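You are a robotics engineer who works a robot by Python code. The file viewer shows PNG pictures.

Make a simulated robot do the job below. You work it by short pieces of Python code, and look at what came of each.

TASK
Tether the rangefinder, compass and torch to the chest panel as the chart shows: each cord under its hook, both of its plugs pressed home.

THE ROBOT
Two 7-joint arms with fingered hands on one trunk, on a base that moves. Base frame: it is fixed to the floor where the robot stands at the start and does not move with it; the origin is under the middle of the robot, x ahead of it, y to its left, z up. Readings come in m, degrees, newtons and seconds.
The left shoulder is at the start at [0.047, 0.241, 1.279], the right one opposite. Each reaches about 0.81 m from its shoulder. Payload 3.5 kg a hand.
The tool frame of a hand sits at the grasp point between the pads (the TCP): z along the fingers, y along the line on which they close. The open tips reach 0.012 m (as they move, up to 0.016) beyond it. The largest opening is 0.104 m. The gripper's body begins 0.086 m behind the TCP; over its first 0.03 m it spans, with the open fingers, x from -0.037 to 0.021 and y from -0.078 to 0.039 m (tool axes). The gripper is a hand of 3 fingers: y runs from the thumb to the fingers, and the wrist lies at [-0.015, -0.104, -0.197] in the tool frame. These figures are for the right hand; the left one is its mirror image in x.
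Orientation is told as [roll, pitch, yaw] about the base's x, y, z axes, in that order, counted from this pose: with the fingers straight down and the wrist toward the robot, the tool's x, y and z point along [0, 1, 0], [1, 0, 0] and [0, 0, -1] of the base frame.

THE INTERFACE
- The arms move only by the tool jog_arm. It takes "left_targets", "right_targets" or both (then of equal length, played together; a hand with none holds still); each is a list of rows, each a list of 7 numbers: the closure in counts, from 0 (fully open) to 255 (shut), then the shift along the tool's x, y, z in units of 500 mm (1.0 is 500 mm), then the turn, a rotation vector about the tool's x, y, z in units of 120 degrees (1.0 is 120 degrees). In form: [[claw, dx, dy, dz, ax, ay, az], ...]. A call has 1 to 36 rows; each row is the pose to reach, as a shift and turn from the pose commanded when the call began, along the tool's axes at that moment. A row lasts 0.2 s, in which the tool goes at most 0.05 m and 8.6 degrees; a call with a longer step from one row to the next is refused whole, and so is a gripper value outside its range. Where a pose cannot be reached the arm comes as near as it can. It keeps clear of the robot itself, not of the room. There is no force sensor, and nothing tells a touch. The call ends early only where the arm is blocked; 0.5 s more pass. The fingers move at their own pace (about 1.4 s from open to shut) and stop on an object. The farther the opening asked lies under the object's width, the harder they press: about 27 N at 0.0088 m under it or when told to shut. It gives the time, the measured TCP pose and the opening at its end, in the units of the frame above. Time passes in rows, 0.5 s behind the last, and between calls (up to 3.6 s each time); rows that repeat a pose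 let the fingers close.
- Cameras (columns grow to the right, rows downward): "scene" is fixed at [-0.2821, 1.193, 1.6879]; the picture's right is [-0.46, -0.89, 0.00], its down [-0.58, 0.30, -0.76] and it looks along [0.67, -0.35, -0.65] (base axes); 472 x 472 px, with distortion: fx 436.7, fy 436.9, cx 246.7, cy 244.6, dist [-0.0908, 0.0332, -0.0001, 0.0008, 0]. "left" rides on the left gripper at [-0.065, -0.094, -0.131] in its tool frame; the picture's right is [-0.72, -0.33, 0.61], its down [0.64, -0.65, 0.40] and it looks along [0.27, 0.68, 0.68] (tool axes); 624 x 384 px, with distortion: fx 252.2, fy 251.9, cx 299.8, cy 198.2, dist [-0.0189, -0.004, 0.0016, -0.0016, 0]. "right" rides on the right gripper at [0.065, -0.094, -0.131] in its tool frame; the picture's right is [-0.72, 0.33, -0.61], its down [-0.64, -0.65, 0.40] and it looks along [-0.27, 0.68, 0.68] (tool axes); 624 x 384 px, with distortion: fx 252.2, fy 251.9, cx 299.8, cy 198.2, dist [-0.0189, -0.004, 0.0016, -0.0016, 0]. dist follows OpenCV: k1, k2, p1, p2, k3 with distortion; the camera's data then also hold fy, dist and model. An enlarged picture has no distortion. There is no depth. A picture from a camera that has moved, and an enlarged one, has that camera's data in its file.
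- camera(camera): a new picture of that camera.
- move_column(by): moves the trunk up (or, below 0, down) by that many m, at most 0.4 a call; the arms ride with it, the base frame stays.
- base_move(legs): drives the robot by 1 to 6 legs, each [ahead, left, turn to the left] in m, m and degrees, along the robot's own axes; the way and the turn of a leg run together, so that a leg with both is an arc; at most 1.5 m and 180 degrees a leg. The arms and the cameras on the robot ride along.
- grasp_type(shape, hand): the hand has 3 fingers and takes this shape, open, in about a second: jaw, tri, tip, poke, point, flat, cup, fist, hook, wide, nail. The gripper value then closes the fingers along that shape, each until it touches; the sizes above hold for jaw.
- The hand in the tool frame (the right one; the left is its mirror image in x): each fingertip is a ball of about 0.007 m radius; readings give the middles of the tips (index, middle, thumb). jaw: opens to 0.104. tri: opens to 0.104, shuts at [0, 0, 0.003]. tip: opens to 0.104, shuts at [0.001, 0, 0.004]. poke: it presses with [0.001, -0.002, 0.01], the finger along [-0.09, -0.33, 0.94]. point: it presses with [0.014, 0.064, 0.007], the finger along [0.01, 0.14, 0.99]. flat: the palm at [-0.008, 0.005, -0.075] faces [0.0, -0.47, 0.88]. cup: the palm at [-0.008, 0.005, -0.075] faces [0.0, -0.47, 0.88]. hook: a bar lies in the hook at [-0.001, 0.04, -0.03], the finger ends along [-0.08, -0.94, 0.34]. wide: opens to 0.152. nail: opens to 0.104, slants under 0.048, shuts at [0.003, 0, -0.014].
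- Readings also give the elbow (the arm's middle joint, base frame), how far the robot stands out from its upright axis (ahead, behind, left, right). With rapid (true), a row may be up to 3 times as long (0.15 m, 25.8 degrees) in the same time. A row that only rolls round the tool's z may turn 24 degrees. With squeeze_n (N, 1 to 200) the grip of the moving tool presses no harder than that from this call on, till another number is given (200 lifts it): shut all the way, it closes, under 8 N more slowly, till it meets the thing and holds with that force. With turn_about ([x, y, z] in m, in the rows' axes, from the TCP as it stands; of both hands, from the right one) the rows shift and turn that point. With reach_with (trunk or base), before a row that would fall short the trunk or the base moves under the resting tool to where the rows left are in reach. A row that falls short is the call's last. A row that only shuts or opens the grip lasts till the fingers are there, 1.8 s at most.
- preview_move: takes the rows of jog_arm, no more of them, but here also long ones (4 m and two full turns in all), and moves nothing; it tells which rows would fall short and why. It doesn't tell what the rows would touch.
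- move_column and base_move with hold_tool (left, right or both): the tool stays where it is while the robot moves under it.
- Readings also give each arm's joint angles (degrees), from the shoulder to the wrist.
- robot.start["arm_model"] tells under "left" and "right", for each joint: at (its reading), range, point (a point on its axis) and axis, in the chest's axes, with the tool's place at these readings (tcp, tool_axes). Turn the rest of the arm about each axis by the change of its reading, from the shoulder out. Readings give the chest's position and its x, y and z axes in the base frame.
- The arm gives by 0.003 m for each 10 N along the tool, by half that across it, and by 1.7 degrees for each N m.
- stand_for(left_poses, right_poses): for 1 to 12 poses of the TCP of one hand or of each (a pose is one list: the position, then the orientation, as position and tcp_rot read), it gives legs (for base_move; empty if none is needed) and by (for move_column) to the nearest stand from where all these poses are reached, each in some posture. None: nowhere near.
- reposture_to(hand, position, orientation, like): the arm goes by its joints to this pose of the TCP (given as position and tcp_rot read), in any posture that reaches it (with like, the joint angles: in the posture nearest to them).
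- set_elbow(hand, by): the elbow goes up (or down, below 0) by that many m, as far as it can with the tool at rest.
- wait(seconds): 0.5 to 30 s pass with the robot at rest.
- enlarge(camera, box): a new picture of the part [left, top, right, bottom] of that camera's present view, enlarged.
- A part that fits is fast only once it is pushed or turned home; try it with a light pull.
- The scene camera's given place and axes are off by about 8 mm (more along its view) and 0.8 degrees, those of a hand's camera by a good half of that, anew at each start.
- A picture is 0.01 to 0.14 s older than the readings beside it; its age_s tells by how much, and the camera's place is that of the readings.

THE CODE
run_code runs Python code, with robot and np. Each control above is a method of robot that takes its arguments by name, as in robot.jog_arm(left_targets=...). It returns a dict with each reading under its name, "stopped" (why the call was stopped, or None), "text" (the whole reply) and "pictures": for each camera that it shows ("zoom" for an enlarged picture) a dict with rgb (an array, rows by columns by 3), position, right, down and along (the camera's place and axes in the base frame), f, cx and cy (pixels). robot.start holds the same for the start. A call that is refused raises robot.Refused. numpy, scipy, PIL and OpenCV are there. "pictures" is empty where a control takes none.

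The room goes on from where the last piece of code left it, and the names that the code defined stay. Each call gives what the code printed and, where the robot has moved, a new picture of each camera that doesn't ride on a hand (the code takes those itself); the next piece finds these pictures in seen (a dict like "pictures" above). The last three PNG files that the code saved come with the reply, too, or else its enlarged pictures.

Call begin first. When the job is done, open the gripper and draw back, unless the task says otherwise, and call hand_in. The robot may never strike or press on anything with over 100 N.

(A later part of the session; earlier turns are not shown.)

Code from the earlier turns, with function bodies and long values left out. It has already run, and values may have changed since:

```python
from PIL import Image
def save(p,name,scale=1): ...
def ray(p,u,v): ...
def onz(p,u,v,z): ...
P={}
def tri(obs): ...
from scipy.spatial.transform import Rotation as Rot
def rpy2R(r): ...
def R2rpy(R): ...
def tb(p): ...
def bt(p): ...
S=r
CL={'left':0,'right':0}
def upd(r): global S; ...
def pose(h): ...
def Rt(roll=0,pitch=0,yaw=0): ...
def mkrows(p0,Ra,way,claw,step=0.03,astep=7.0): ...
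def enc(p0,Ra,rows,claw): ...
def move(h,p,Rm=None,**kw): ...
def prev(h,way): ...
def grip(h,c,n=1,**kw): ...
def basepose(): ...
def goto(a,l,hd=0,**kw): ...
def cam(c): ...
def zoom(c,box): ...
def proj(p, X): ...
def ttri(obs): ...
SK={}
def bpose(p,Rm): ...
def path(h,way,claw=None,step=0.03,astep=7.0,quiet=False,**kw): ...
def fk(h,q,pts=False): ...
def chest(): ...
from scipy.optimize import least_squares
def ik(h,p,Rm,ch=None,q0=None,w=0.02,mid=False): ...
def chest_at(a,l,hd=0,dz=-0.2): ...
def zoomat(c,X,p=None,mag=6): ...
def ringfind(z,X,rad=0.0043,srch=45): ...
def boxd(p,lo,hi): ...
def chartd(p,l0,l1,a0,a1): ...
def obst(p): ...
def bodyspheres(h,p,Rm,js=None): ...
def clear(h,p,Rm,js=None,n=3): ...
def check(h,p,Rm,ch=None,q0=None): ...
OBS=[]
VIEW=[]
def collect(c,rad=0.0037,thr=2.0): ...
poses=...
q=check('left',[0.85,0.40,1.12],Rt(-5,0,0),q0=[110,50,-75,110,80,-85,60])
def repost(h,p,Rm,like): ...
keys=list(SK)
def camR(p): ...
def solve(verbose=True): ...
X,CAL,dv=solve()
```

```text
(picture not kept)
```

```python
SK=dict(zip(keys,X.copy()))
def fix(p,c):
    p=dict(p);Rc=camR(p);p['position']=p['position']+Rc@CAL[c][:3];Rc=Rc@Rot.from_rotvec(CAL[c][3:]).as_matrix()
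    p['right'],p['down'],p['along']=Rc.T; p['cam']=c; return p
def cam(c): return fix(robot.camera(camera=c)['pictures'][c],c)
def zoom(c,box): return fix(robot.enlarge(camera=c,box=[int(round(b)) for b in box])['pictures']['zoom'],c)
def tz(p,u,v,z): return tb(onz(p,u,v,z))
def refine(c,p=None,use=None,verbose=True):
    # returns a function that corrects pictures of this camera at this pose by the visible rings
    if p is None: p=cam(c)
    ob=[]
    for k in (use or SK):
        z=zoomat(c,SK[k],p)
        if z is None: continue
        cc,sc,kk=ringfind(z,SK[k],0.0037,25)
        if sc>4: ob.append((k,(cc[0]-z['cx'])/z['f'],(cc[1]-z['cy'])/z['f']))
    def res(x):
        Rc=Rot.from_rotvec(x[3:]).as_matrix()@camR(p);r=[]
        for k,u,v in ob:
            d=Rc.T@(bt(SK[k])-p['position']-x[:3]); r+=[(d[0]/d[2]-u)/0.0003,(d[1]/d[2]-v)/0.0003]
        return np.r_[r,x/[.0007,.0007,.0007,.0015,.0015,.0015]]
    x=least_squares(res,np.zeros(6),x_scale=0.001).x
    if verbose: print(c,'rings',[o[0] for o in ob],'corr',tb(x[:3])*1000,np.degrees(tb(x[3:])))
    def f(q):
        q=dict(q);q['position']=q['position']+x[:3];q['right'],q['down'],q['along']=(Rot.from_rotvec(x[3:]).as_matrix()@camR(q)).T;return q
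    f.x=x
    return f
def grid(ims,name,cols=2,scale=1):
    ims=[i['rgb'] if isinstance(i,dict) else i for i in ims]
    h=max(i.shape[0] for i in ims);w=max(i.shape[1] for i in ims)
    rows=(len(ims)+cols-1)//cols;out=np.zeros((rows*h,cols*w,3),np.uint8)
    for n,i in enumerate(ims): out[n//cols*h:n//cols*h+i.shape[0],n%cols*w:n%cols*w+i.shape[1]]=i
    im=Image.fromarray(out)
    if scale!=1: im=im.resize((int(im.width*scale),int(im.height*scale)),Image.LANCZOS)
    im.save(name)
check('right',[1.08,-0.03,0.95],Rt(10,-20,20))
move('right',[1.08,-0.03,0.96],Rt(10,-20,20))
f=refine('right')
hz=[f(zoomat('right',np.array([1.056,0.11,0.88])))]
fs=refine('scene'); hz.append(fs(zoomat('scene',np.array([1.056,0.11,0.88]))))
save(hz[0],'a.png',2);save(hz[1],'b.png',2); save(cam('right'),'c.png',1.5)
```

```text
right [ 1.08 -0.03  0.95] err 0.0 [  96.   42.  -79.   92. -119.   42. -141.] [(0.089, 'thumb', 'torch'), (0.103, 'thumb', 'board'), (0.108, 'palm', 'Rchart')]
right at [ 1.0805 -0.0282  0.9576] err mm [ 0.5  1.8 -2.4] deg 0.25 gap 0.0231 q [95.5, 41.7, -78.3, 91.2, -118.5, 42.6, -141.9]
right rings ['s1', 's2', 's3'] corr [ 0.7355 -0.5679  0.3209] [-0.0545 -0.0512  0.0176]
scene rings ['s1', 's2', 's3', 'rf'] corr [ 0.0011  0.0171 -0.0419] [ 0.     -0.001   0.0073]
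at 86 s; pictures: scene, a.png, b.png, c.png
```

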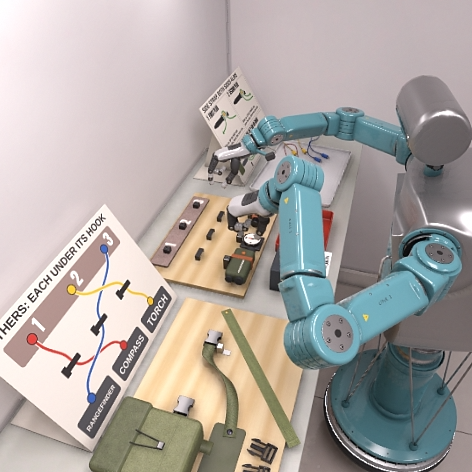

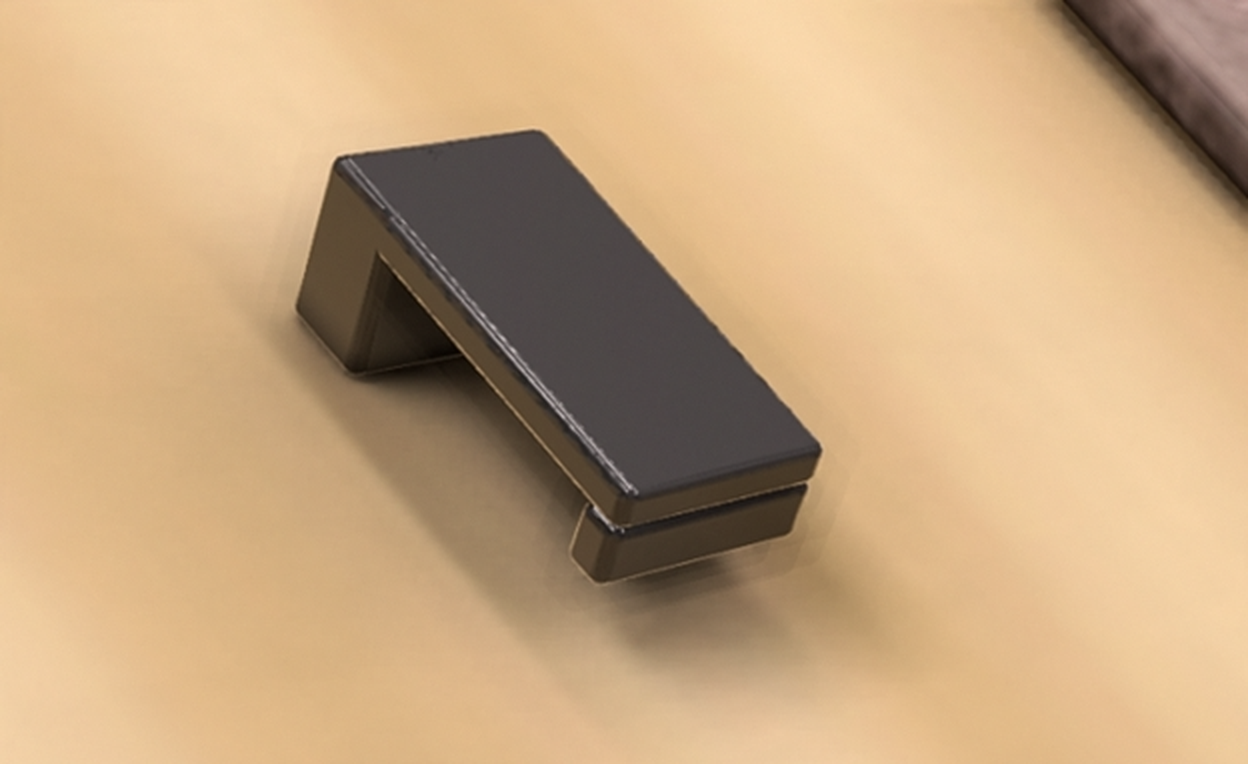

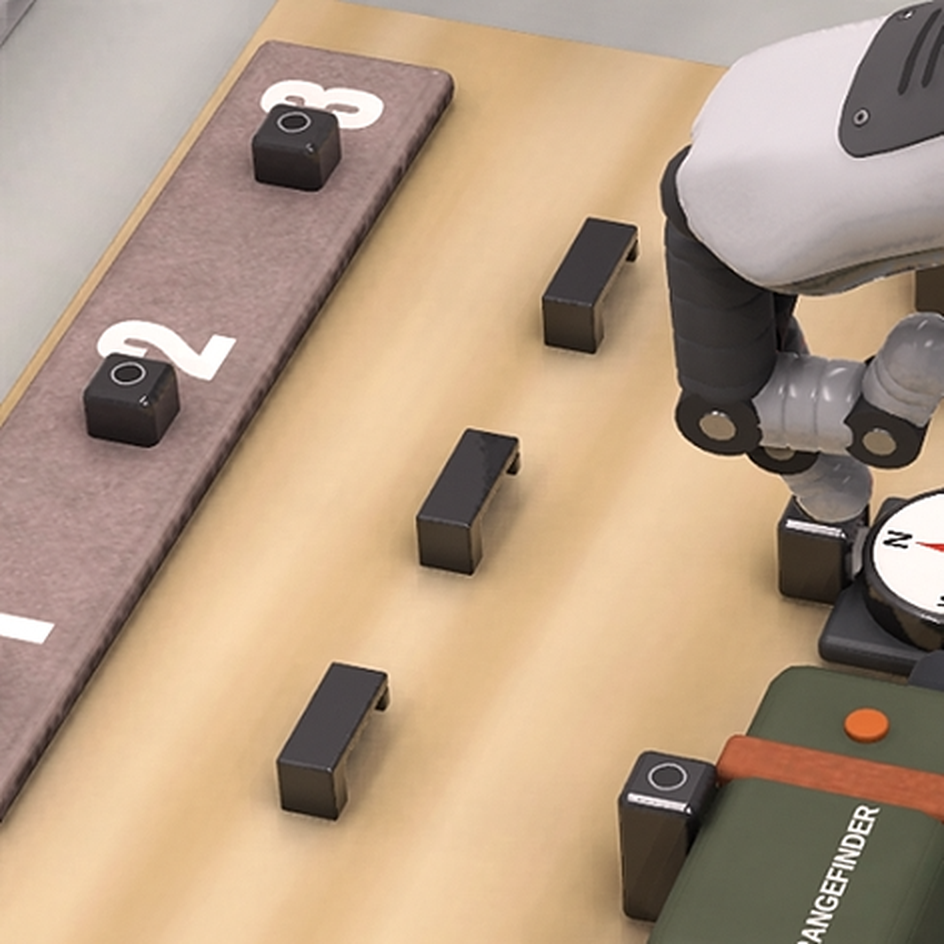

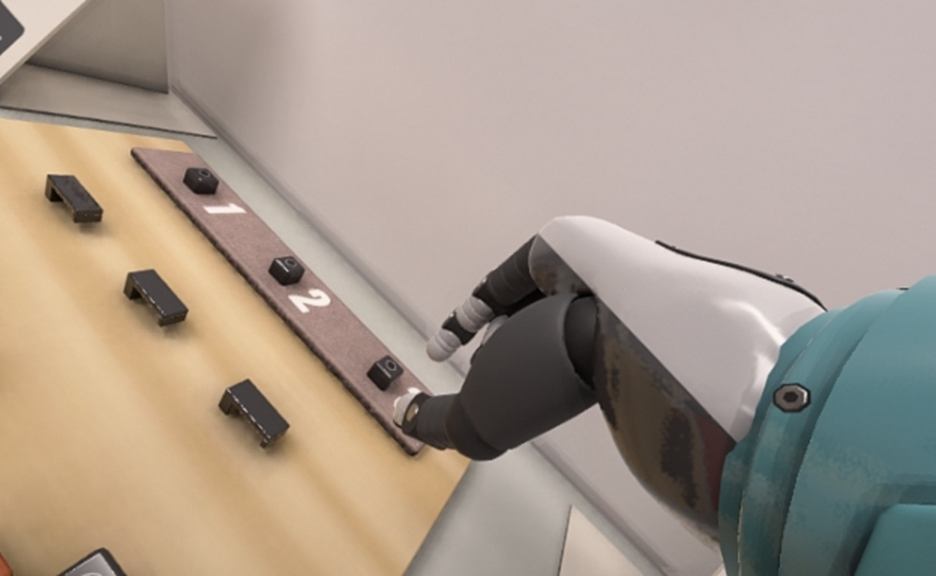

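```python
def t2(a,ua,b,ub,sa=2,sb=2): return ttri([(a,ua[0]/sa,ua[1]/sa),(b,ub[0]/sb,ub[1]/sb)])
for n,ua,ub in [('top near-left',(337,158),(471,526)),('top far-left',(540,129),(417,516)),('top near-right',(630,497),(518,437)),('top far-right',(821,447),(467,429)),('base near-left',(296,308),(472,575)),('lip bottom near-right',(598,583),(520,470))]:
    print(n,t2(hz[0],ua,hz[1],ub))
def ona(p,u,v,a,ax=0):
    o,d=ray(p,u,v);o=tb(o);d=tb(d);return o+d*(a-o[ax])/d[ax]
for n,uv in [('underside at post',(378,252)),('post base right',(355,375)),('lip bottom in',(570,552)),('lip bottom out',(598,583))]:
    print(n,ona(hz[0],uv[0]/2,uv[1]/2,1.0505))
for n,uvs in [('h1',[(332,770),(277,760),(388,671),(332,662)]),('h2',[(471,526),(417,516),(518,437),(467,429)]),('h3',[(592,305),(542,296),(637,225),(588,218)])]:
    print(n,[tz(hz[1],u/2,v/2,0.8835) for u,v in uvs])
move('right',[0.95,-0.1,1.08],Rt(10,0,0))
```

```text
top near-left (array([1.0489, 0.1324, 0.883 ]), [0.0003, 0.0003])
top far-left (array([1.0623, 0.1327, 0.883 ]), [0.0001, 0.0001])
top near-right (array([1.0496, 0.0976, 0.8829]), [0.0, 0.0])
top far-right (array([1.0627, 0.098 , 0.8828]), [0.0001, 0.0001])
base near-left (array([1.0494, 0.1326, 0.8677]), [0.0001, 0.0001])
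lip bottom near-right (array([1.0496, 0.098 , 0.8732]), [0.0003, 0.0003])
underside at post [1.0505 0.1279 0.8777]
post base right [1.0505 0.1267 0.8662]
lip bottom in [1.0505 0.1021 0.8722]
lip bottom out [1.0505 0.0988 0.8724]
h1 [array([1.0484, 0.2225, 0.8835]), array([1.0615, 0.223 , 0.8835]), array([1.0485, 0.1874, 0.8835]), array([1.062 , 0.1882, 0.8835])]
h2 [array([1.0484, 0.1331, 0.8835]), array([1.062 , 0.1333, 0.8835]), array([1.0493, 0.0983, 0.8835]), array([1.0622, 0.0989, 0.8835])]
h3 [array([1.0496, 0.0436, 0.8835]), array([1.0628, 0.0437, 0.8835]), array([1.0498, 0.0087, 0.8835]), array([1.0627, 0.0095, 0.8835])]
right at [ 0.9478 -0.1001  1.08  ] err mm [-2.2 -0.1 -0. ] deg 0.22 gap 0.0231 q [116.2, 51.4, -73.1, 107.4, -99.5, 85.4, -121.5]
at 88 s; pictures: scene
```

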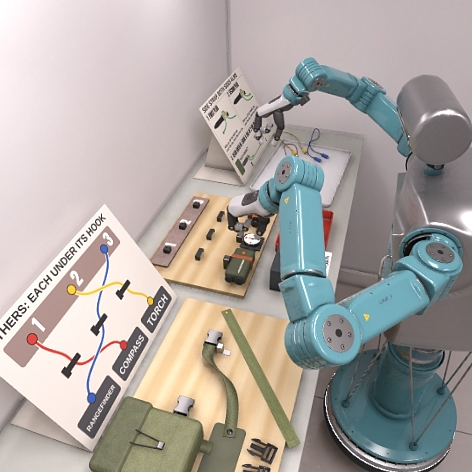

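```python
ZB=0.8675
HK={'h1':np.array([1.0553,0.205]),'h2':np.array([1.0558,0.1155]),'h3':np.array([1.0563,0.026])}
q=check('right',[0.88,-0.30,1.08],Rt(10,20,-20))
q=check('right',[0.86,-0.48,1.0],Rt(5,30,-25),q0=q)
path('right',[(np.array([0.88,-0.30,1.08]),Rt(10,20,-20)),(np.array([0.86,-0.48,1.0]),Rt(5,30,-25))])
P['t1']=cam('right');save(P['t1'],'a.png',2)
P['ts']=zoom('scene',[262,112,340,190]);save(P['ts'],'b.png',2)
```

```text
right [ 0.88 -0.3   1.08] err 0.0 [ 119.   71.  -72.   94.  -88.  104. -133.] [(0.211, 'knuck', 'Rchart'), (0.218, 'mid', 'Rchart'), (0.228, 'upper', 'table')]
right [ 0.86 -0.48  1.  ] err 0.0 [ 114.   72.  -78.   58.  -96.  103. -168.] [(0.138, 'wrist', 'rwall'), (0.145, 'flange', 'rwall'), (0.148, 'mid', 'table')]
right at [ 0.8609 -0.48    1.0027] err mm [0.9 0.  2.7] deg 0.32 gap 0.0231 q [111.0, 71.0, -73.0, 56.6, -98.5, 104.4, -168.5]
at 91 s; pictures: scene, a.png, b.png
```

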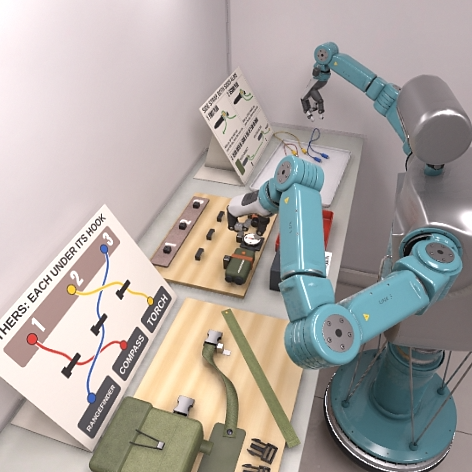

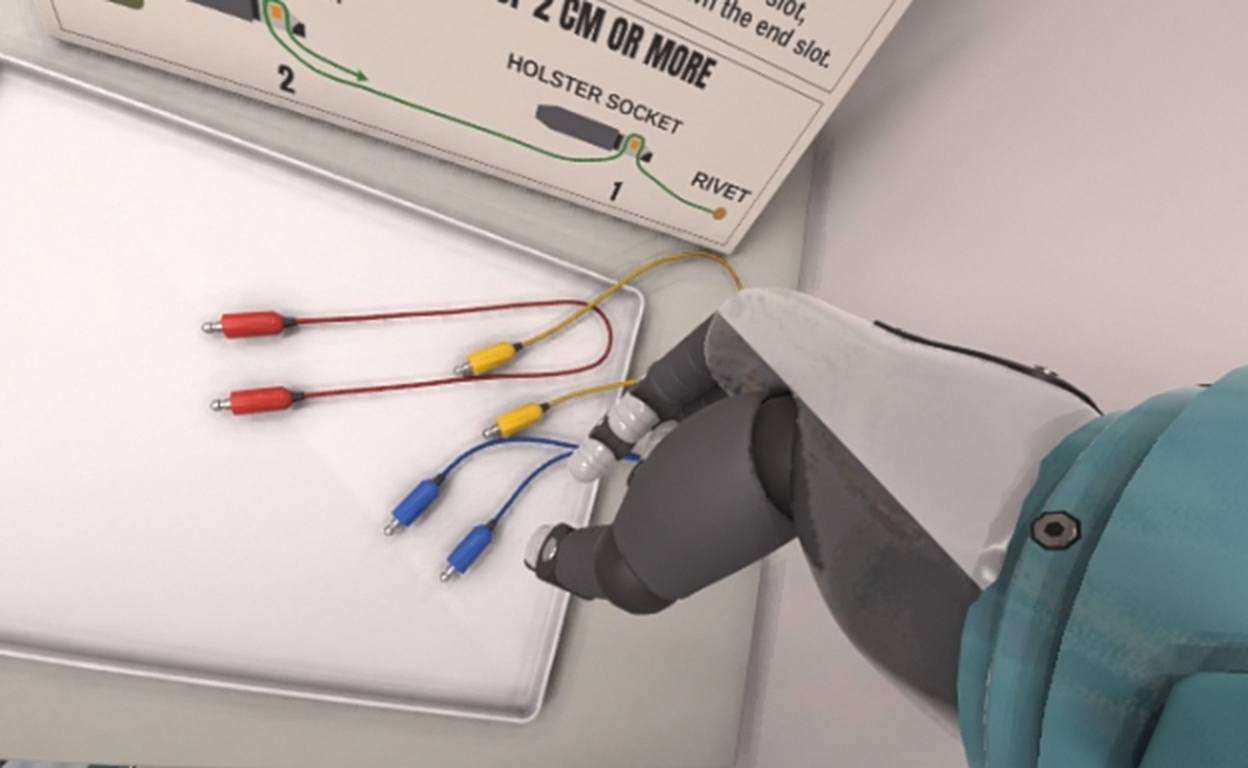

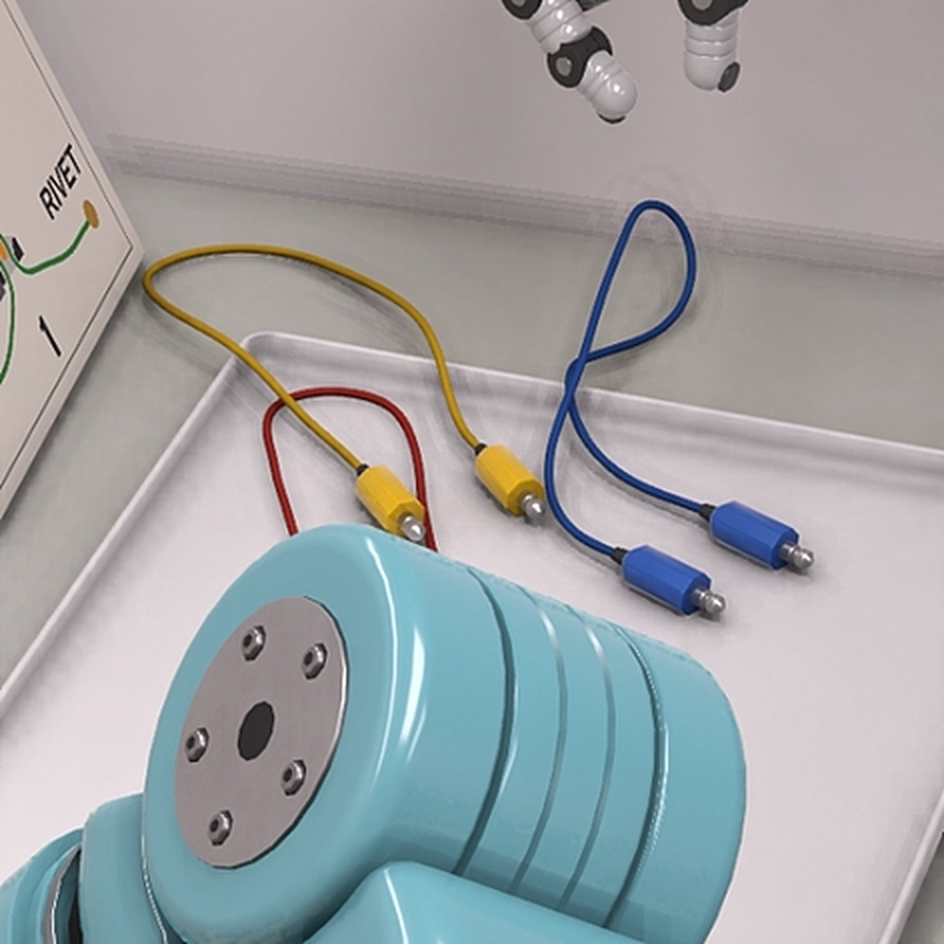

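```python
P['t2']=zoom('right',[90,140,220,220]);save(P['t2'],'a.png',2)
P['t3']=zoom('right',[170,160,370,300]);save(P['t3'],'b.png',2)
t1=P['t1'];ts=P['ts']
for n,ua,ub in [('b1 tip',(387,532),(724,606)),('b1 rear',(445,474),(612,552)),('b2 tip',(443,580),(812,561)),('b2 rear',(496,519),(702,509)),('y1 tip',(456,374),(416,533)),('y1 rear',(523,345),(360,465)),('y2 tip',(484,435),(538,511)),('y2 rear',(550,404),(478,445))]:
    print(n,t2(t1,ua,ts,ub))
red=[(297,321),(400,315),(500,305),(570,300),(600,310),(611,340),(598,367),(560,374),(480,377),(400,386),(304,396)]
pts=np.array([tz(t1,u/2,v/2,0.857) for u,v in red]);print(pts,np.linalg.norm(np.diff(pts,axis=0),axis=1).sum())
```

```text
b1 tip (array([ 0.8147, -0.4173,  0.8604]), [0.0001, 0.0001])
b1 rear (array([ 0.853 , -0.4413,  0.8599]), [0.0011, 0.0011])
b2 tip (array([ 0.7923, -0.4534,  0.8604]), [0.0006, 0.0006])
b2 rear (array([ 0.831 , -0.4765,  0.8601]), [0.0005, 0.0005])
y1 tip (array([ 0.9136, -0.4348,  0.8599]), [0.002, 0.002])
y1 rear (array([ 0.9402, -0.4706,  0.861 ]), [0.0014, 0.0014])
y2 tip (array([ 0.8799, -0.4588,  0.8607]), [0.0011, 0.0011])
y2 rear (array([ 0.9068, -0.4949,  0.861 ]), [0.001, 0.001])
[[ 0.9217 -0.3444  0.857 ]
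 [ 0.9393 -0.3961  0.857 ]
 [ 0.9611 -0.4518  0.857 ]
 [ 0.9768 -0.4953  0.857 ]
 [ 0.9759 -0.5168  0.857 ]
 [ 0.9577 -0.5283  0.857 ]
 [ 0.9374 -0.5229  0.857 ]
 [ 0.9269 -0.4984  0.857 ]
 [ 0.9134 -0.4494  0.857 ]
 [ 0.8978 -0.4055  0.857 ]
 [ 0.8812 -0.3577  0.857 ]] 0.39929103152226336
at 91 s; pictures: a.png, b.png
```

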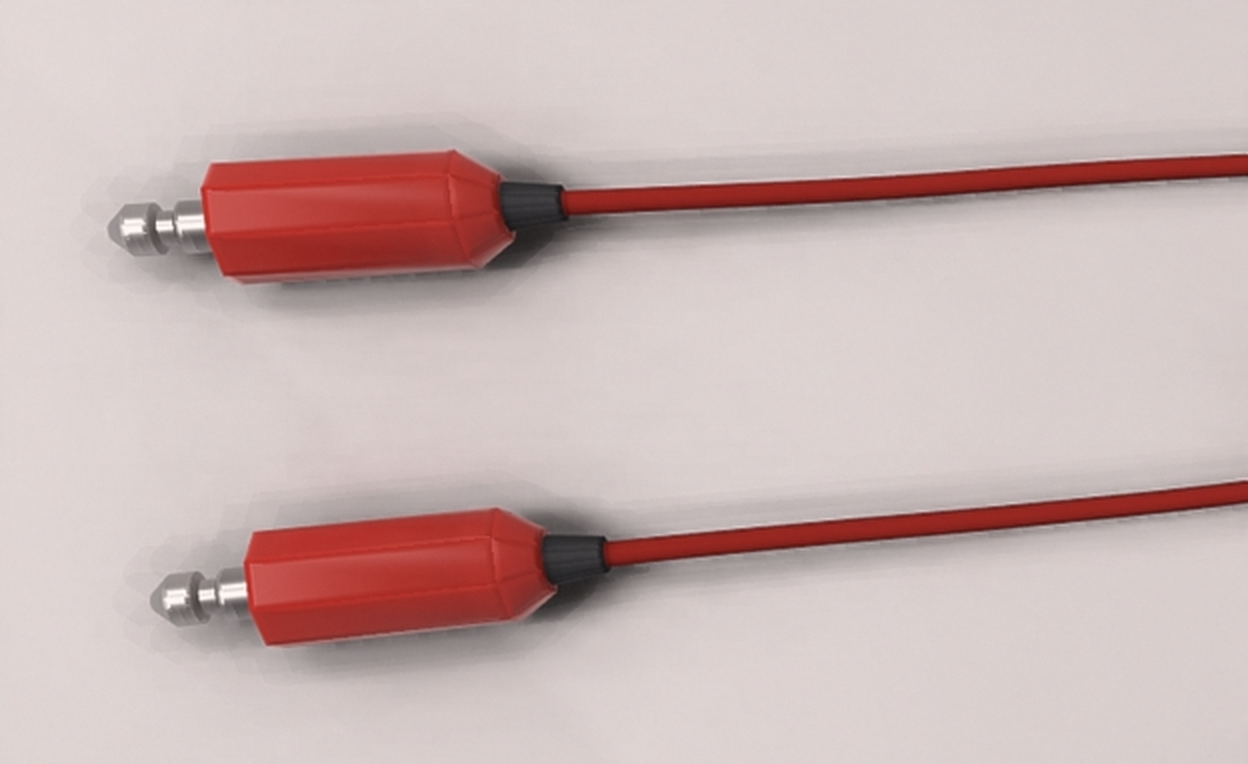

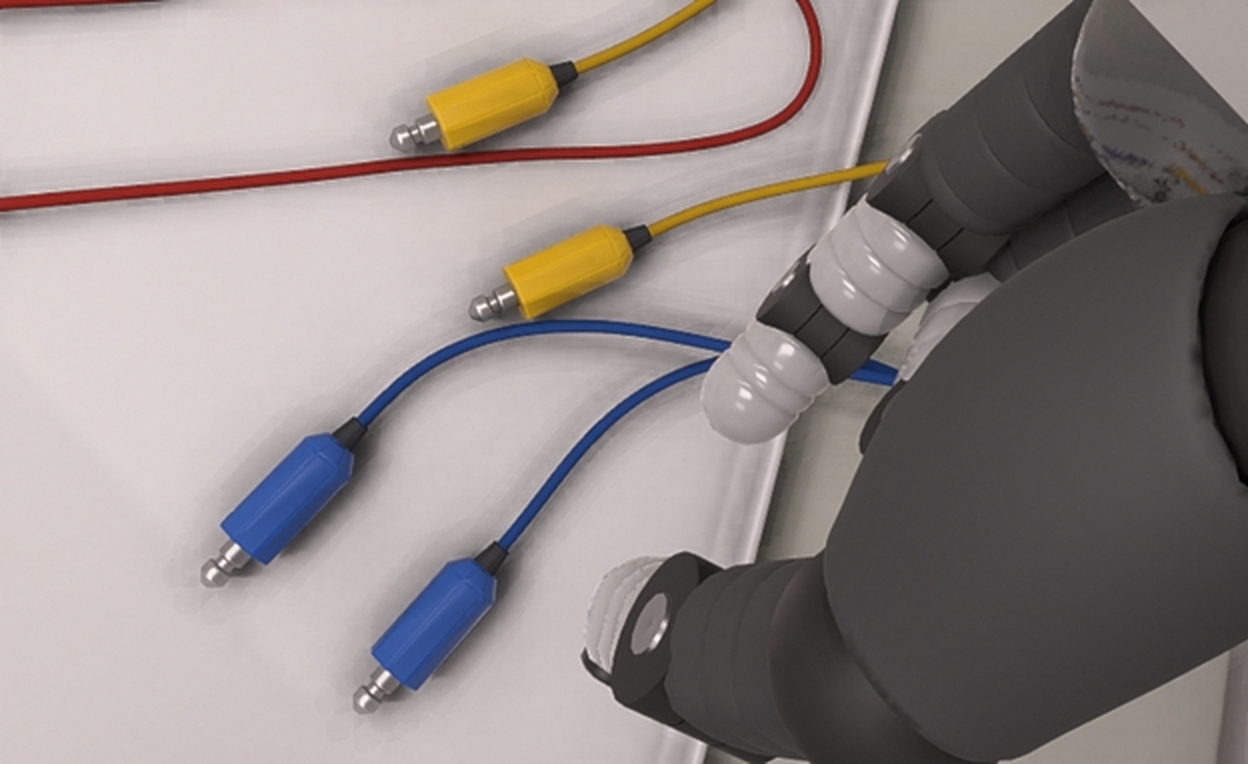

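```python
move('right',[0.82,-0.22,1.16],Rt(5,-15,0))
q=np.array(S['right_joint angles']);q2=q+[0,0,0,0,180,-2*q[5],180];print(q2)
try:
    repost('right',[0.82,-0.22,1.16],Rt(5,-15,0),q2)
except Exception as e: print(e)
```

```text
right at [ 0.8196 -0.2207  1.1578] err mm [-0.4 -0.7 -2.2] deg 0.68 gap 0.0231 q [119.4, 80.8, -52.1, 128.6, -89.5, 92.3, -132.1]
[119.4  80.8 -52.1 128.6  90.5 -92.3  47.9]
right [ 0.8189 -0.2195  1.1611] [110.2, 79.0, -40.9, 127.9, 90.0, -95.0, 47.9] [ 0.5617 -0.4264  1.127 ]
at 99 s; pictures: scene
```

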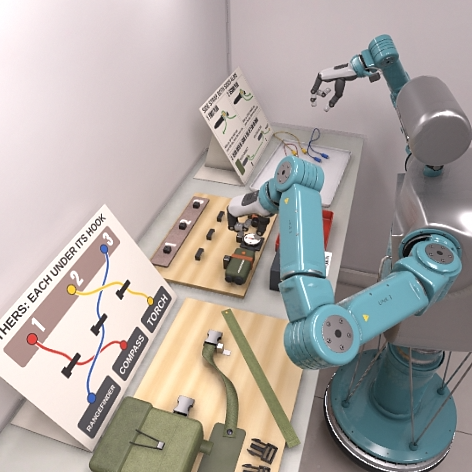

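```python
ytip=np.array([0.8799,-0.4588,0.860]);yd=np.array([-0.598,0.802,0])
g=ytip-0.026*yd
q=check('right',g+[0,0,0.06],Rt(0,0,36.7))
q=check('right',g+[0,0,0.004],Rt(0,0,36.7),q0=q)
prev('right',[([0.86,-0.42,1.02],Rt(0,0,20)),(g+[0,0,0.06],Rt(0,0,36.7)),(g+[0,0,0.004],Rt(0,0,36.7))])
path('right',[(np.array([0.86,-0.42,1.02]),Rt(0,0,20)),(g+[0,0,0.05],Rt(0,0,36.7))])
p=cam('right');save(p,'a.png',1.5);P['a']=zoomat('right',g,p,4);save(P['a'],'b.png',2)
P['b']=zoomat('scene',g+[0,0,0.02]);save(P['b'],'c.png',2)
print(S['right_fingertips'])
```

```text
right [ 0.895 -0.48   0.92 ] err 0.0 [ 89.  79. -66.  59. 115. -78. -60.] [(0.089, 'mid', 'table'), (0.096, 'wrist', 'rwall'), (0.102, 'thumb', 'table')]
right [ 0.895 -0.48   0.864] err 0.0 [ 81.  79. -69.  59. 120. -70. -65.] [(0.033, 'mid', 'table'), (0.046, 'thumb', 'table'), (0.067, 'knuck', 'table')]
every row is in reach
right fingertips at the last pose, as now bent (base frame): [[0.968, 0.333, 0.859], [0.975, 0.31, 0.91], [0.964, 0.296, 0.86]]
right at [ 0.8957 -0.4795  0.9093] err mm [ 0.3  0.2 -0.7] deg 0.37 gap 0.0231 q [80.9, 78.3, -57.9, 58.8, 112.8, -77.8, -60.7]
[[0.0005, 0.0178, 0.0039], [-0.0089, -0.0042, -0.0469], [0.0006, -0.0193, 0.003]]
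at 102 s; pictures: scene, a.png, b.png, c.png
```

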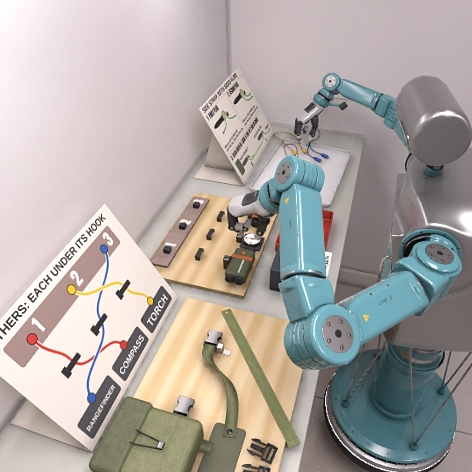

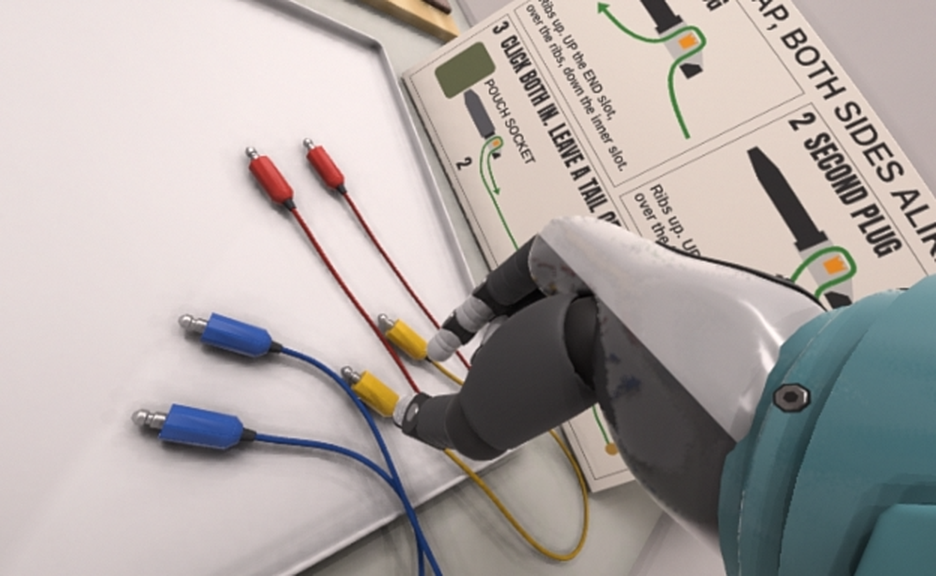

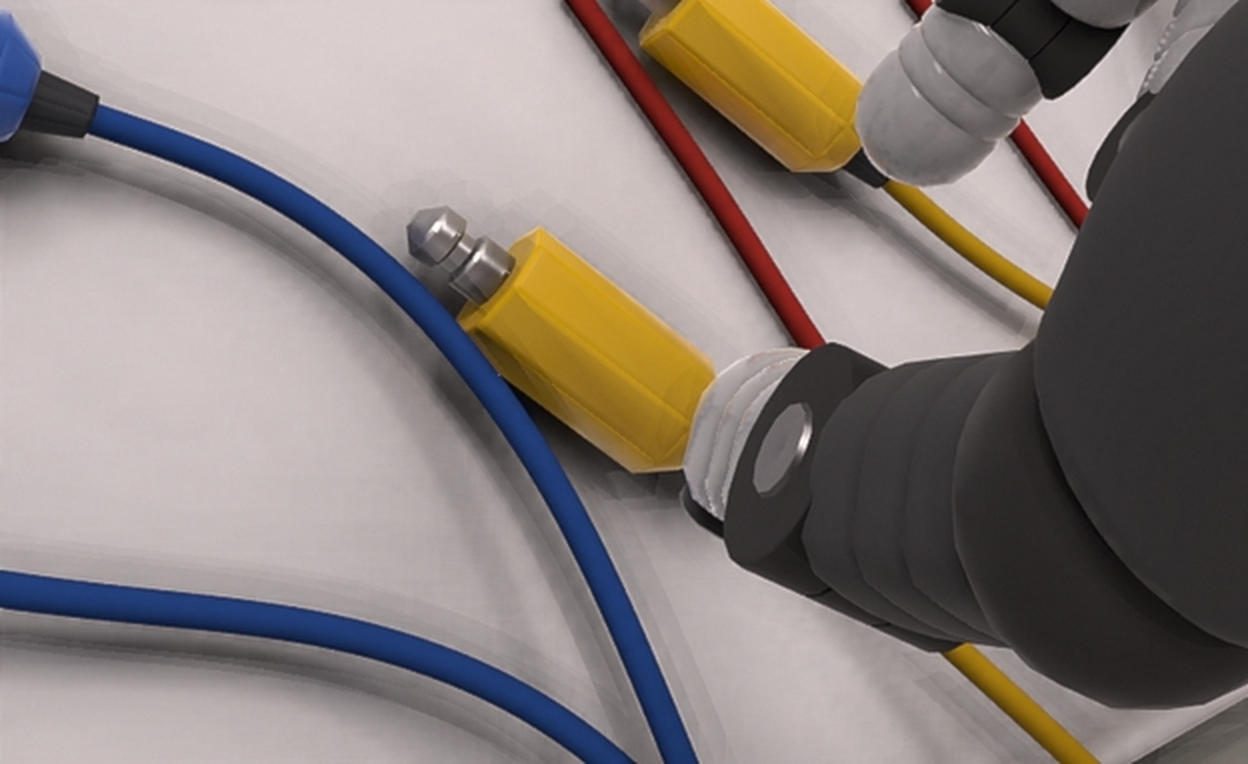

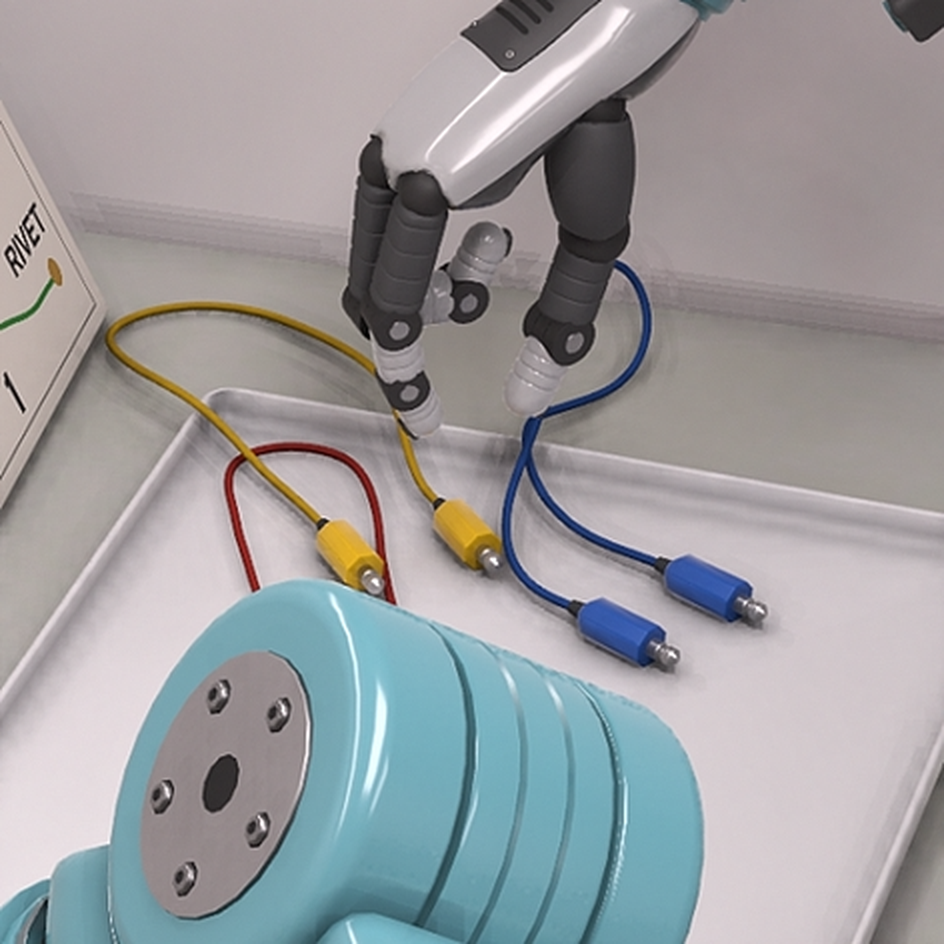

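```python
print(t2(P['a'],(411,228),P['b'],(495,562)), tz(P['a'],411/2,228/2,0.860), tz(P['a'],668/2,422/2,0.8605))
grip('right',211)
g=ytip-0.028*yd+0.001*np.array([0.8,0.6,0])
move('right',g+[0,0,0.02],Rt(0,0,36.7),step=0.015)
move('right',g+[0,0,0.0045],Rt(0,0,36.7),step=0.005)
p=cam('right');a=zoomat('right',g,p,4);b=zoomat('scene',g+[0,0,0.02]);grid([a,b],'a.png',2,1.3)
```

```text
(array([ 0.8796, -0.4581,  0.8608]), [0.0019, 0.0019]) [ 0.8779 -0.4579  0.86  ] [ 0.8979 -0.4854  0.8605]
right gap 0.0172 [[0.0002, 0.0141, 0.0031], [-0.0089, -0.0037, -0.0479], [0.0001, -0.0149, 0.0018]]
right at [ 0.8958 -0.4804  0.88  ] err mm [-1.6  0.3 -0. ] deg 0.33 gap 0.0185 q [84.1, 79.2, -68.5, 58.9, 118.4, -71.9, -63.6]
right at [ 0.8998 -0.4821  0.8672] err mm [ 2.3 -1.5  2.7] deg 0.54 gap 0.0183 q [82.5, 78.3, -68.5, 57.7, 118.9, -70.7, -65.5]
at 105 s; pictures: scene, a.png
```

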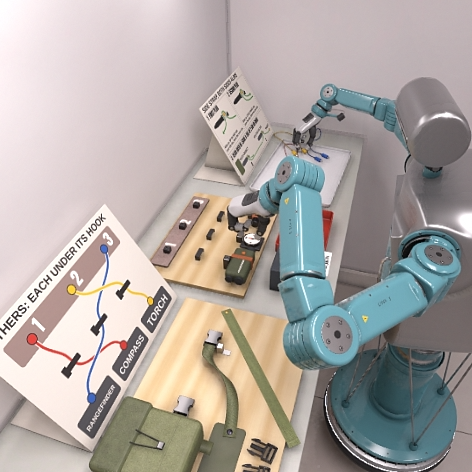

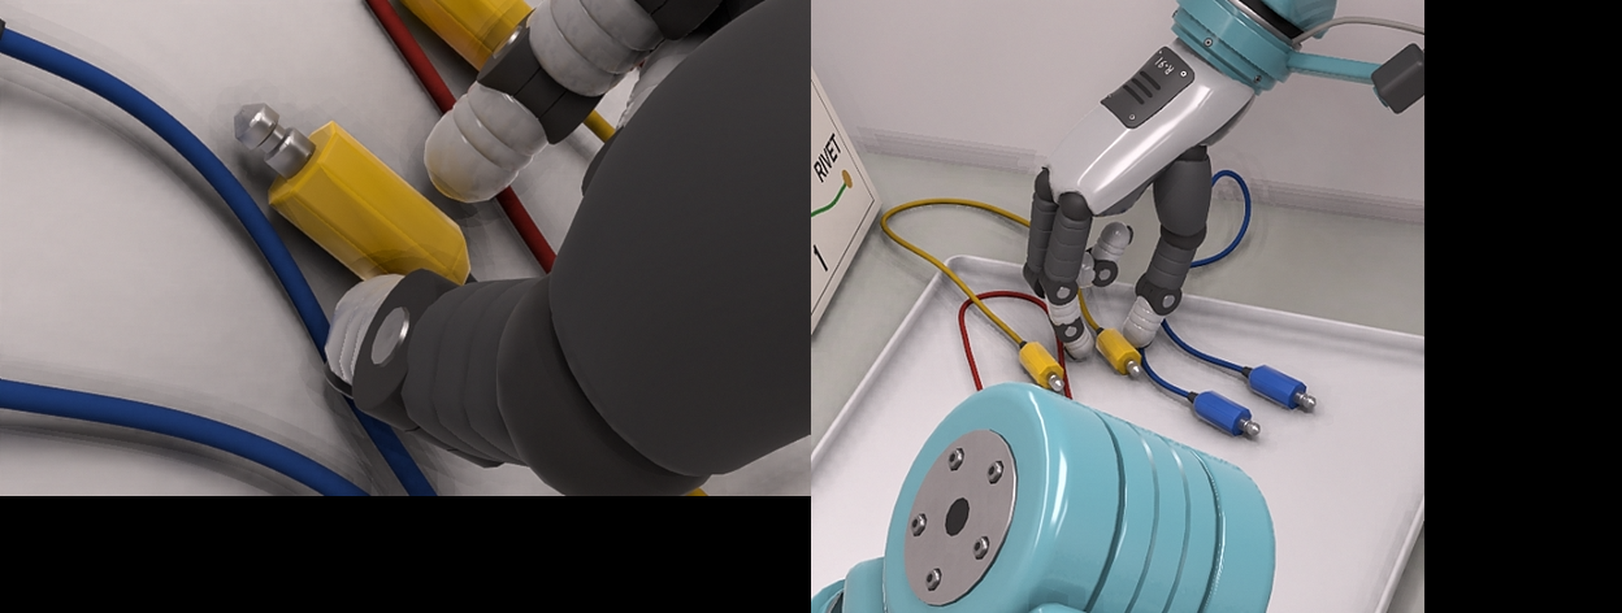

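```python
C={}
def sync(h=None):
    for k in ([h] if h else ['left','right']): C[k]=[*pose(k),1]
sync()
def blend(h):
    p,Rm=pose(h);c=C[h]
    if np.linalg.norm(p-c[0])>0.006: print('  (resync',h,np.round((p-c[0])*1000,1),')'); sync(h); return
    c[2]=min(c[2]+1,4);k=1/c[2]
    c[0]=c[0]+k*(p-c[0]);c[1]=c[1]@Rot.from_rotvec(k*Rot.from_matrix(c[1].T@Rm).as_rotvec()).as_matrix()
def warn(r):
    bad=False
    for ln in r['text'].split('\n'):
        if 'reach' in ln or 'short' in ln or 'block' in ln or 'back' in ln: print('!!',ln); bad=True
    return bad or bool(r.get('stopped'))
def paths(ways,step=0.03,astep=7.0,free=True,quiet=False,hold=0,**kw):
    # ways: {hand:[(p,R),...]} with equal numbers of waypoints
    hs=list(ways);rows={h:[] for h in hs};cur={h:(C[h][0],C[h][1]) for h in hs}
    for i in range(len(ways[hs[0]])):
        tg={h:(np.array(ways[h][i][0],float),ways[h][i][1] if ways[h][i][1] is not None else cur[h][1]) for h in hs}
        rv={h:Rot.from_matrix(cur[h][1].T@tg[h][1]).as_rotvec() for h in hs}
        n=max(max(1,int(np.ceil(np.linalg.norm(tg[h][0]-cur[h][0])/step-1e-6)),int(np.ceil(np.degrees(np.linalg.norm(rv[h]))/astep-1e-6))) for h in hs)
        for h in hs:
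            for j in range(1,n+1): rows[h].append((cur[h][0]+(tg[h][0]-cur[h][0])*j/n,cur[h][1]@Rot.from_rotvec(rv[h]*j/n).as_matrix()))
        cur=tg
    for h in hs: rows[h]+=[rows[h][-1]]*hold
    N=len(rows[hs[0]]);bad=False
    for i in range(0,N,36):
        r=upd(robot.jog_arm(**{h+'_targets':enc(C[h][0],C[h][1],rows[h][i:i+36],CL[h]) for h in hs},**kw))
        for h in hs: C[h][0],C[h][1]=rows[h][i:i+36][-1]
        if warn(r): bad=True; break
    for h in hs:
        p,Rm=pose(h)
        if not quiet or bad: print(h,'at',p,'err',np.round((p-cur[h][0])*1000,1),'deg',round(float(np.degrees(Rot.from_matrix(Rm.T@cur[h][1]).magnitude())),2),'gap',S[h+'_finger_gap'],'q',S[h+'_joint angles'])
        if bad: sync(h)
        elif free: blend(h)
    return not bad
def path(h,way,**kw): return paths({h:way},**kw)
def move(h,p,Rm=None,**kw): return paths({h:[(p,Rm)]},**kw)
def rel(h,d,**kw): return move(h,C[h][0]+np.array(d),None,**kw)
_goto=goto
def goto(*a,**k): _goto(*a,**k); sync()
_repost=repost
def repost(h,*a): _repost(h,*a); sync(h)
rel('right',[-0.0008,-0.0006,-0.002],free=False)
grip('right',255,squeeze_n=15)
rel('right',[0,0,0.02],step=0.007)
p=cam('right');a=zoomat('right',pose('right')[0],p,4);b=zoomat('scene',g+[0,0,0.02]);grid([a,b],'a.png',2,1.3);print(S['right_fingertips'])
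```

```text
right at [ 0.8981 -0.4827  0.8665] err [-0.9  0.1  1.3] deg 0.17 gap 0.0181 q [82.3, 78.3, -68.5, 57.6, 119.0, -70.6, -65.7]
right gap 0.0089 [[0.0008, 0.0097, 0.0038], [-0.009, -0.0038, -0.0513], [0.0002, -0.0124, 0.0038]]
right at [ 0.8989 -0.4831  0.8827] err [-0.1 -0.4 -2.5] deg 0.1 gap 0.009 q [84.1, 78.7, -67.3, 58.0, 117.4, -72.9, -64.1]
[[0.0011, 0.0097, 0.004], [-0.0089, -0.0025, -0.0579], [0.0002, -0.0124, 0.0038]]
at 109 s; pictures: scene, a.png
```

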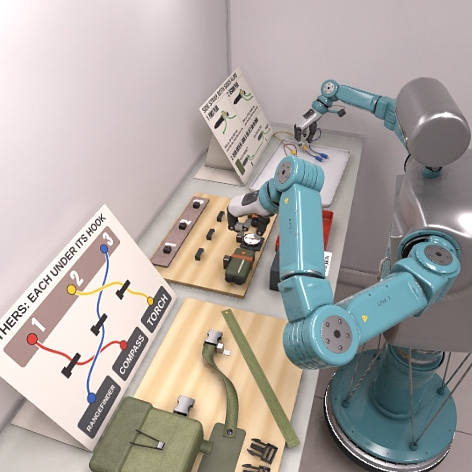

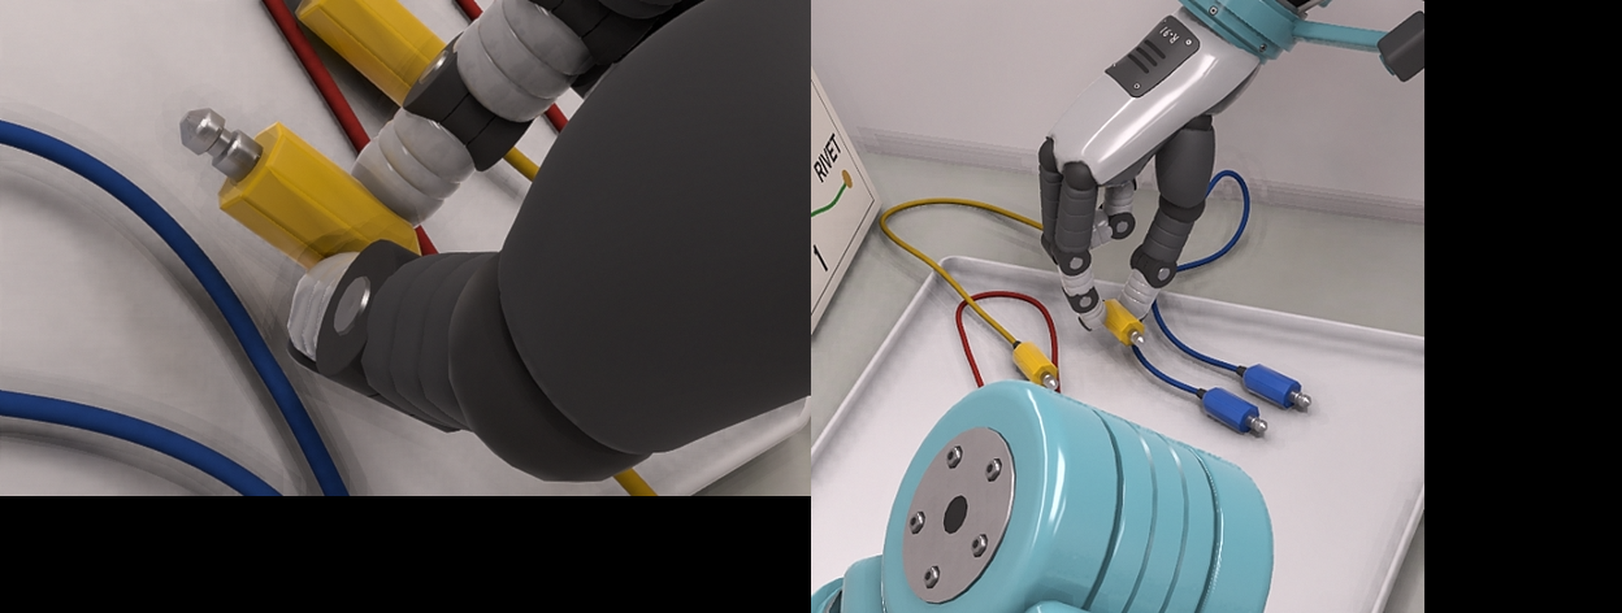

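```python
q=check('right',[0.92,-0.47,1.05],Rt(0,-10,20))
q=check('right',[0.93,-0.46,1.25],Rt(0,-40,0),q0=q)
move('right',[0.92,-0.47,1.05],Rt(0,-10,20),step=0.015)
a=zoom('scene',[240,40,380,180]);save(a,'a.png',2);save(cam('right'),'b.png',1.5)
```

```text
right [ 0.92 -0.47  1.05] err 0.0 [102.  81. -59.  67. 104. -78. -34.] [(0.119, 'wrist', 'rwall'), (0.14, 'fore', 'rwall'), (0.141, 'flange', 'rwall')]
right [ 0.93 -0.46  1.25] err 0.0 [113.  83. -49.  82.  88. -64.  -4.] [(0.175, 'wrist', 'rwall'), (0.181, 'fore', 'rwall'), (0.183, 'flange', 'rwall')]
right at [ 0.919  -0.4698  1.0481] err [-1.   0.2 -1.9] deg 0.1 gap 0.009 q [98.7, 80.6, -55.5, 66.9, 104.1, -78.4, -34.1]
at 112 s; pictures: scene, a.png, b.png
```

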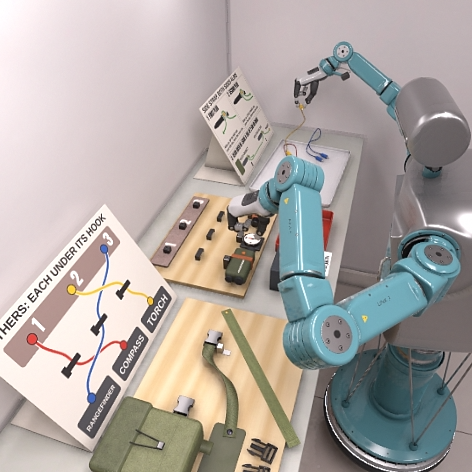

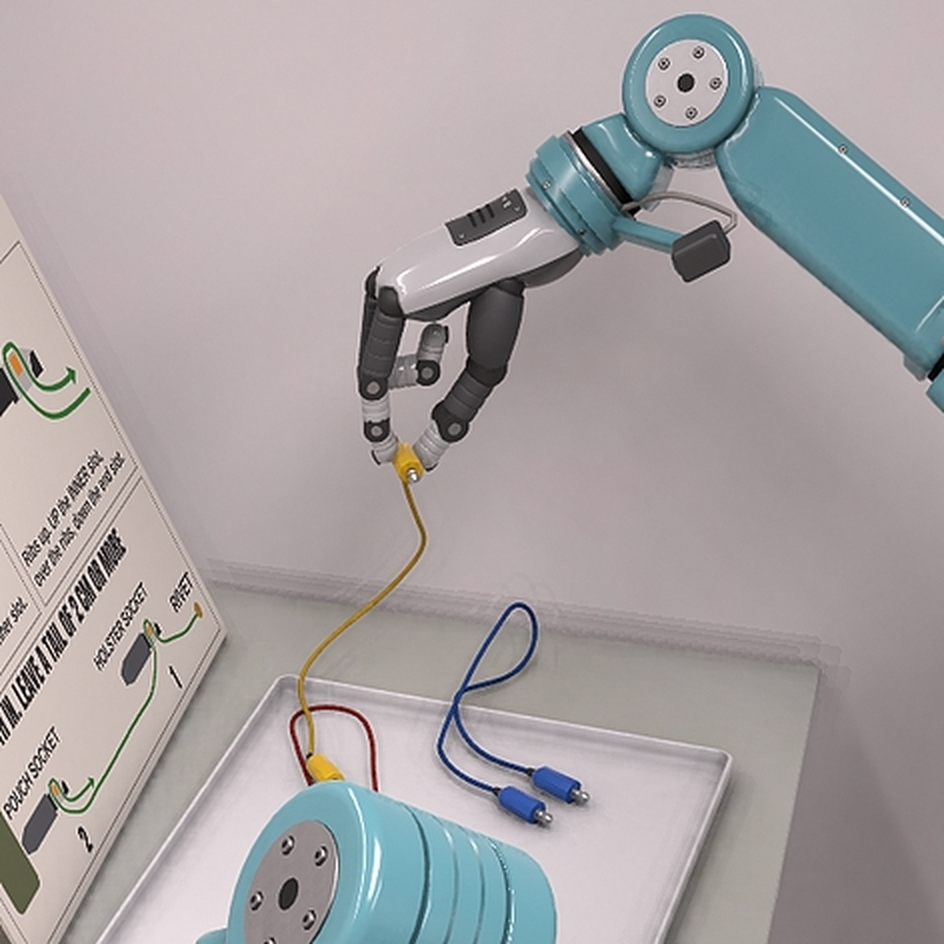

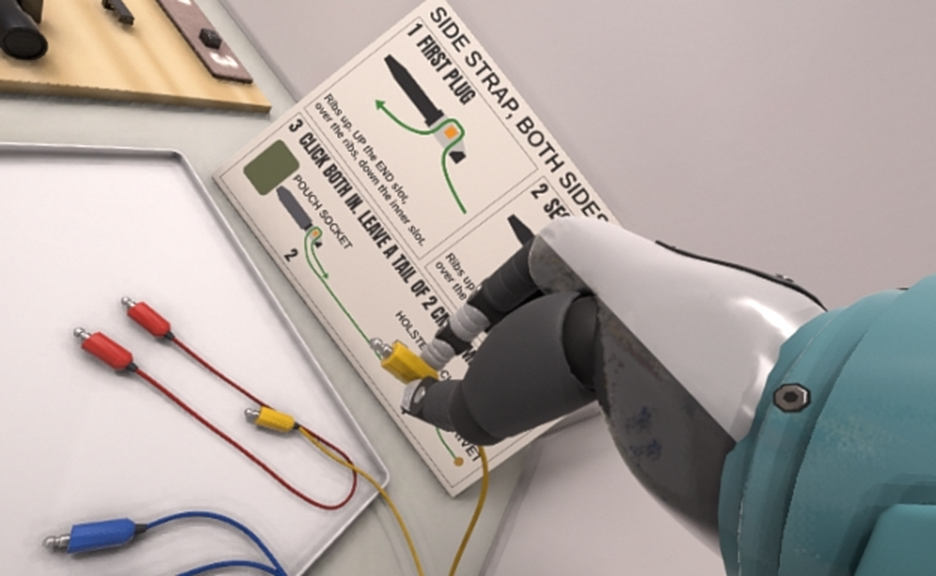

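```python
move('right',[0.93,-0.44,1.22],Rt(0,-35,5),step=0.015)
a=zoom('scene',[220,10,390,180])
move('right',[0.93,-0.42,1.33],Rt(0,-50,0),step=0.008)
b=zoom('scene',[220,10,390,180]);grid([a,b],'a.png',2,1.5);save(cam('left'),'b.png',1.5)
```

```text
right at [ 0.9311 -0.4398  1.2176] err [ 1.1  0.2 -2.4] deg 0.27 gap 0.009 q [105.0, 83.9, -45.1, 83.4, 93.2, -64.9, -7.1]
right at [ 0.9314 -0.42    1.3286] err [ 1.4 -0.  -1.4] deg 0.3 gap 0.009 q [113.1, 76.7, -39.0, 85.3, 78.9, -64.2, 3.6]
at 119 s; pictures: scene, a.png, b.png
```

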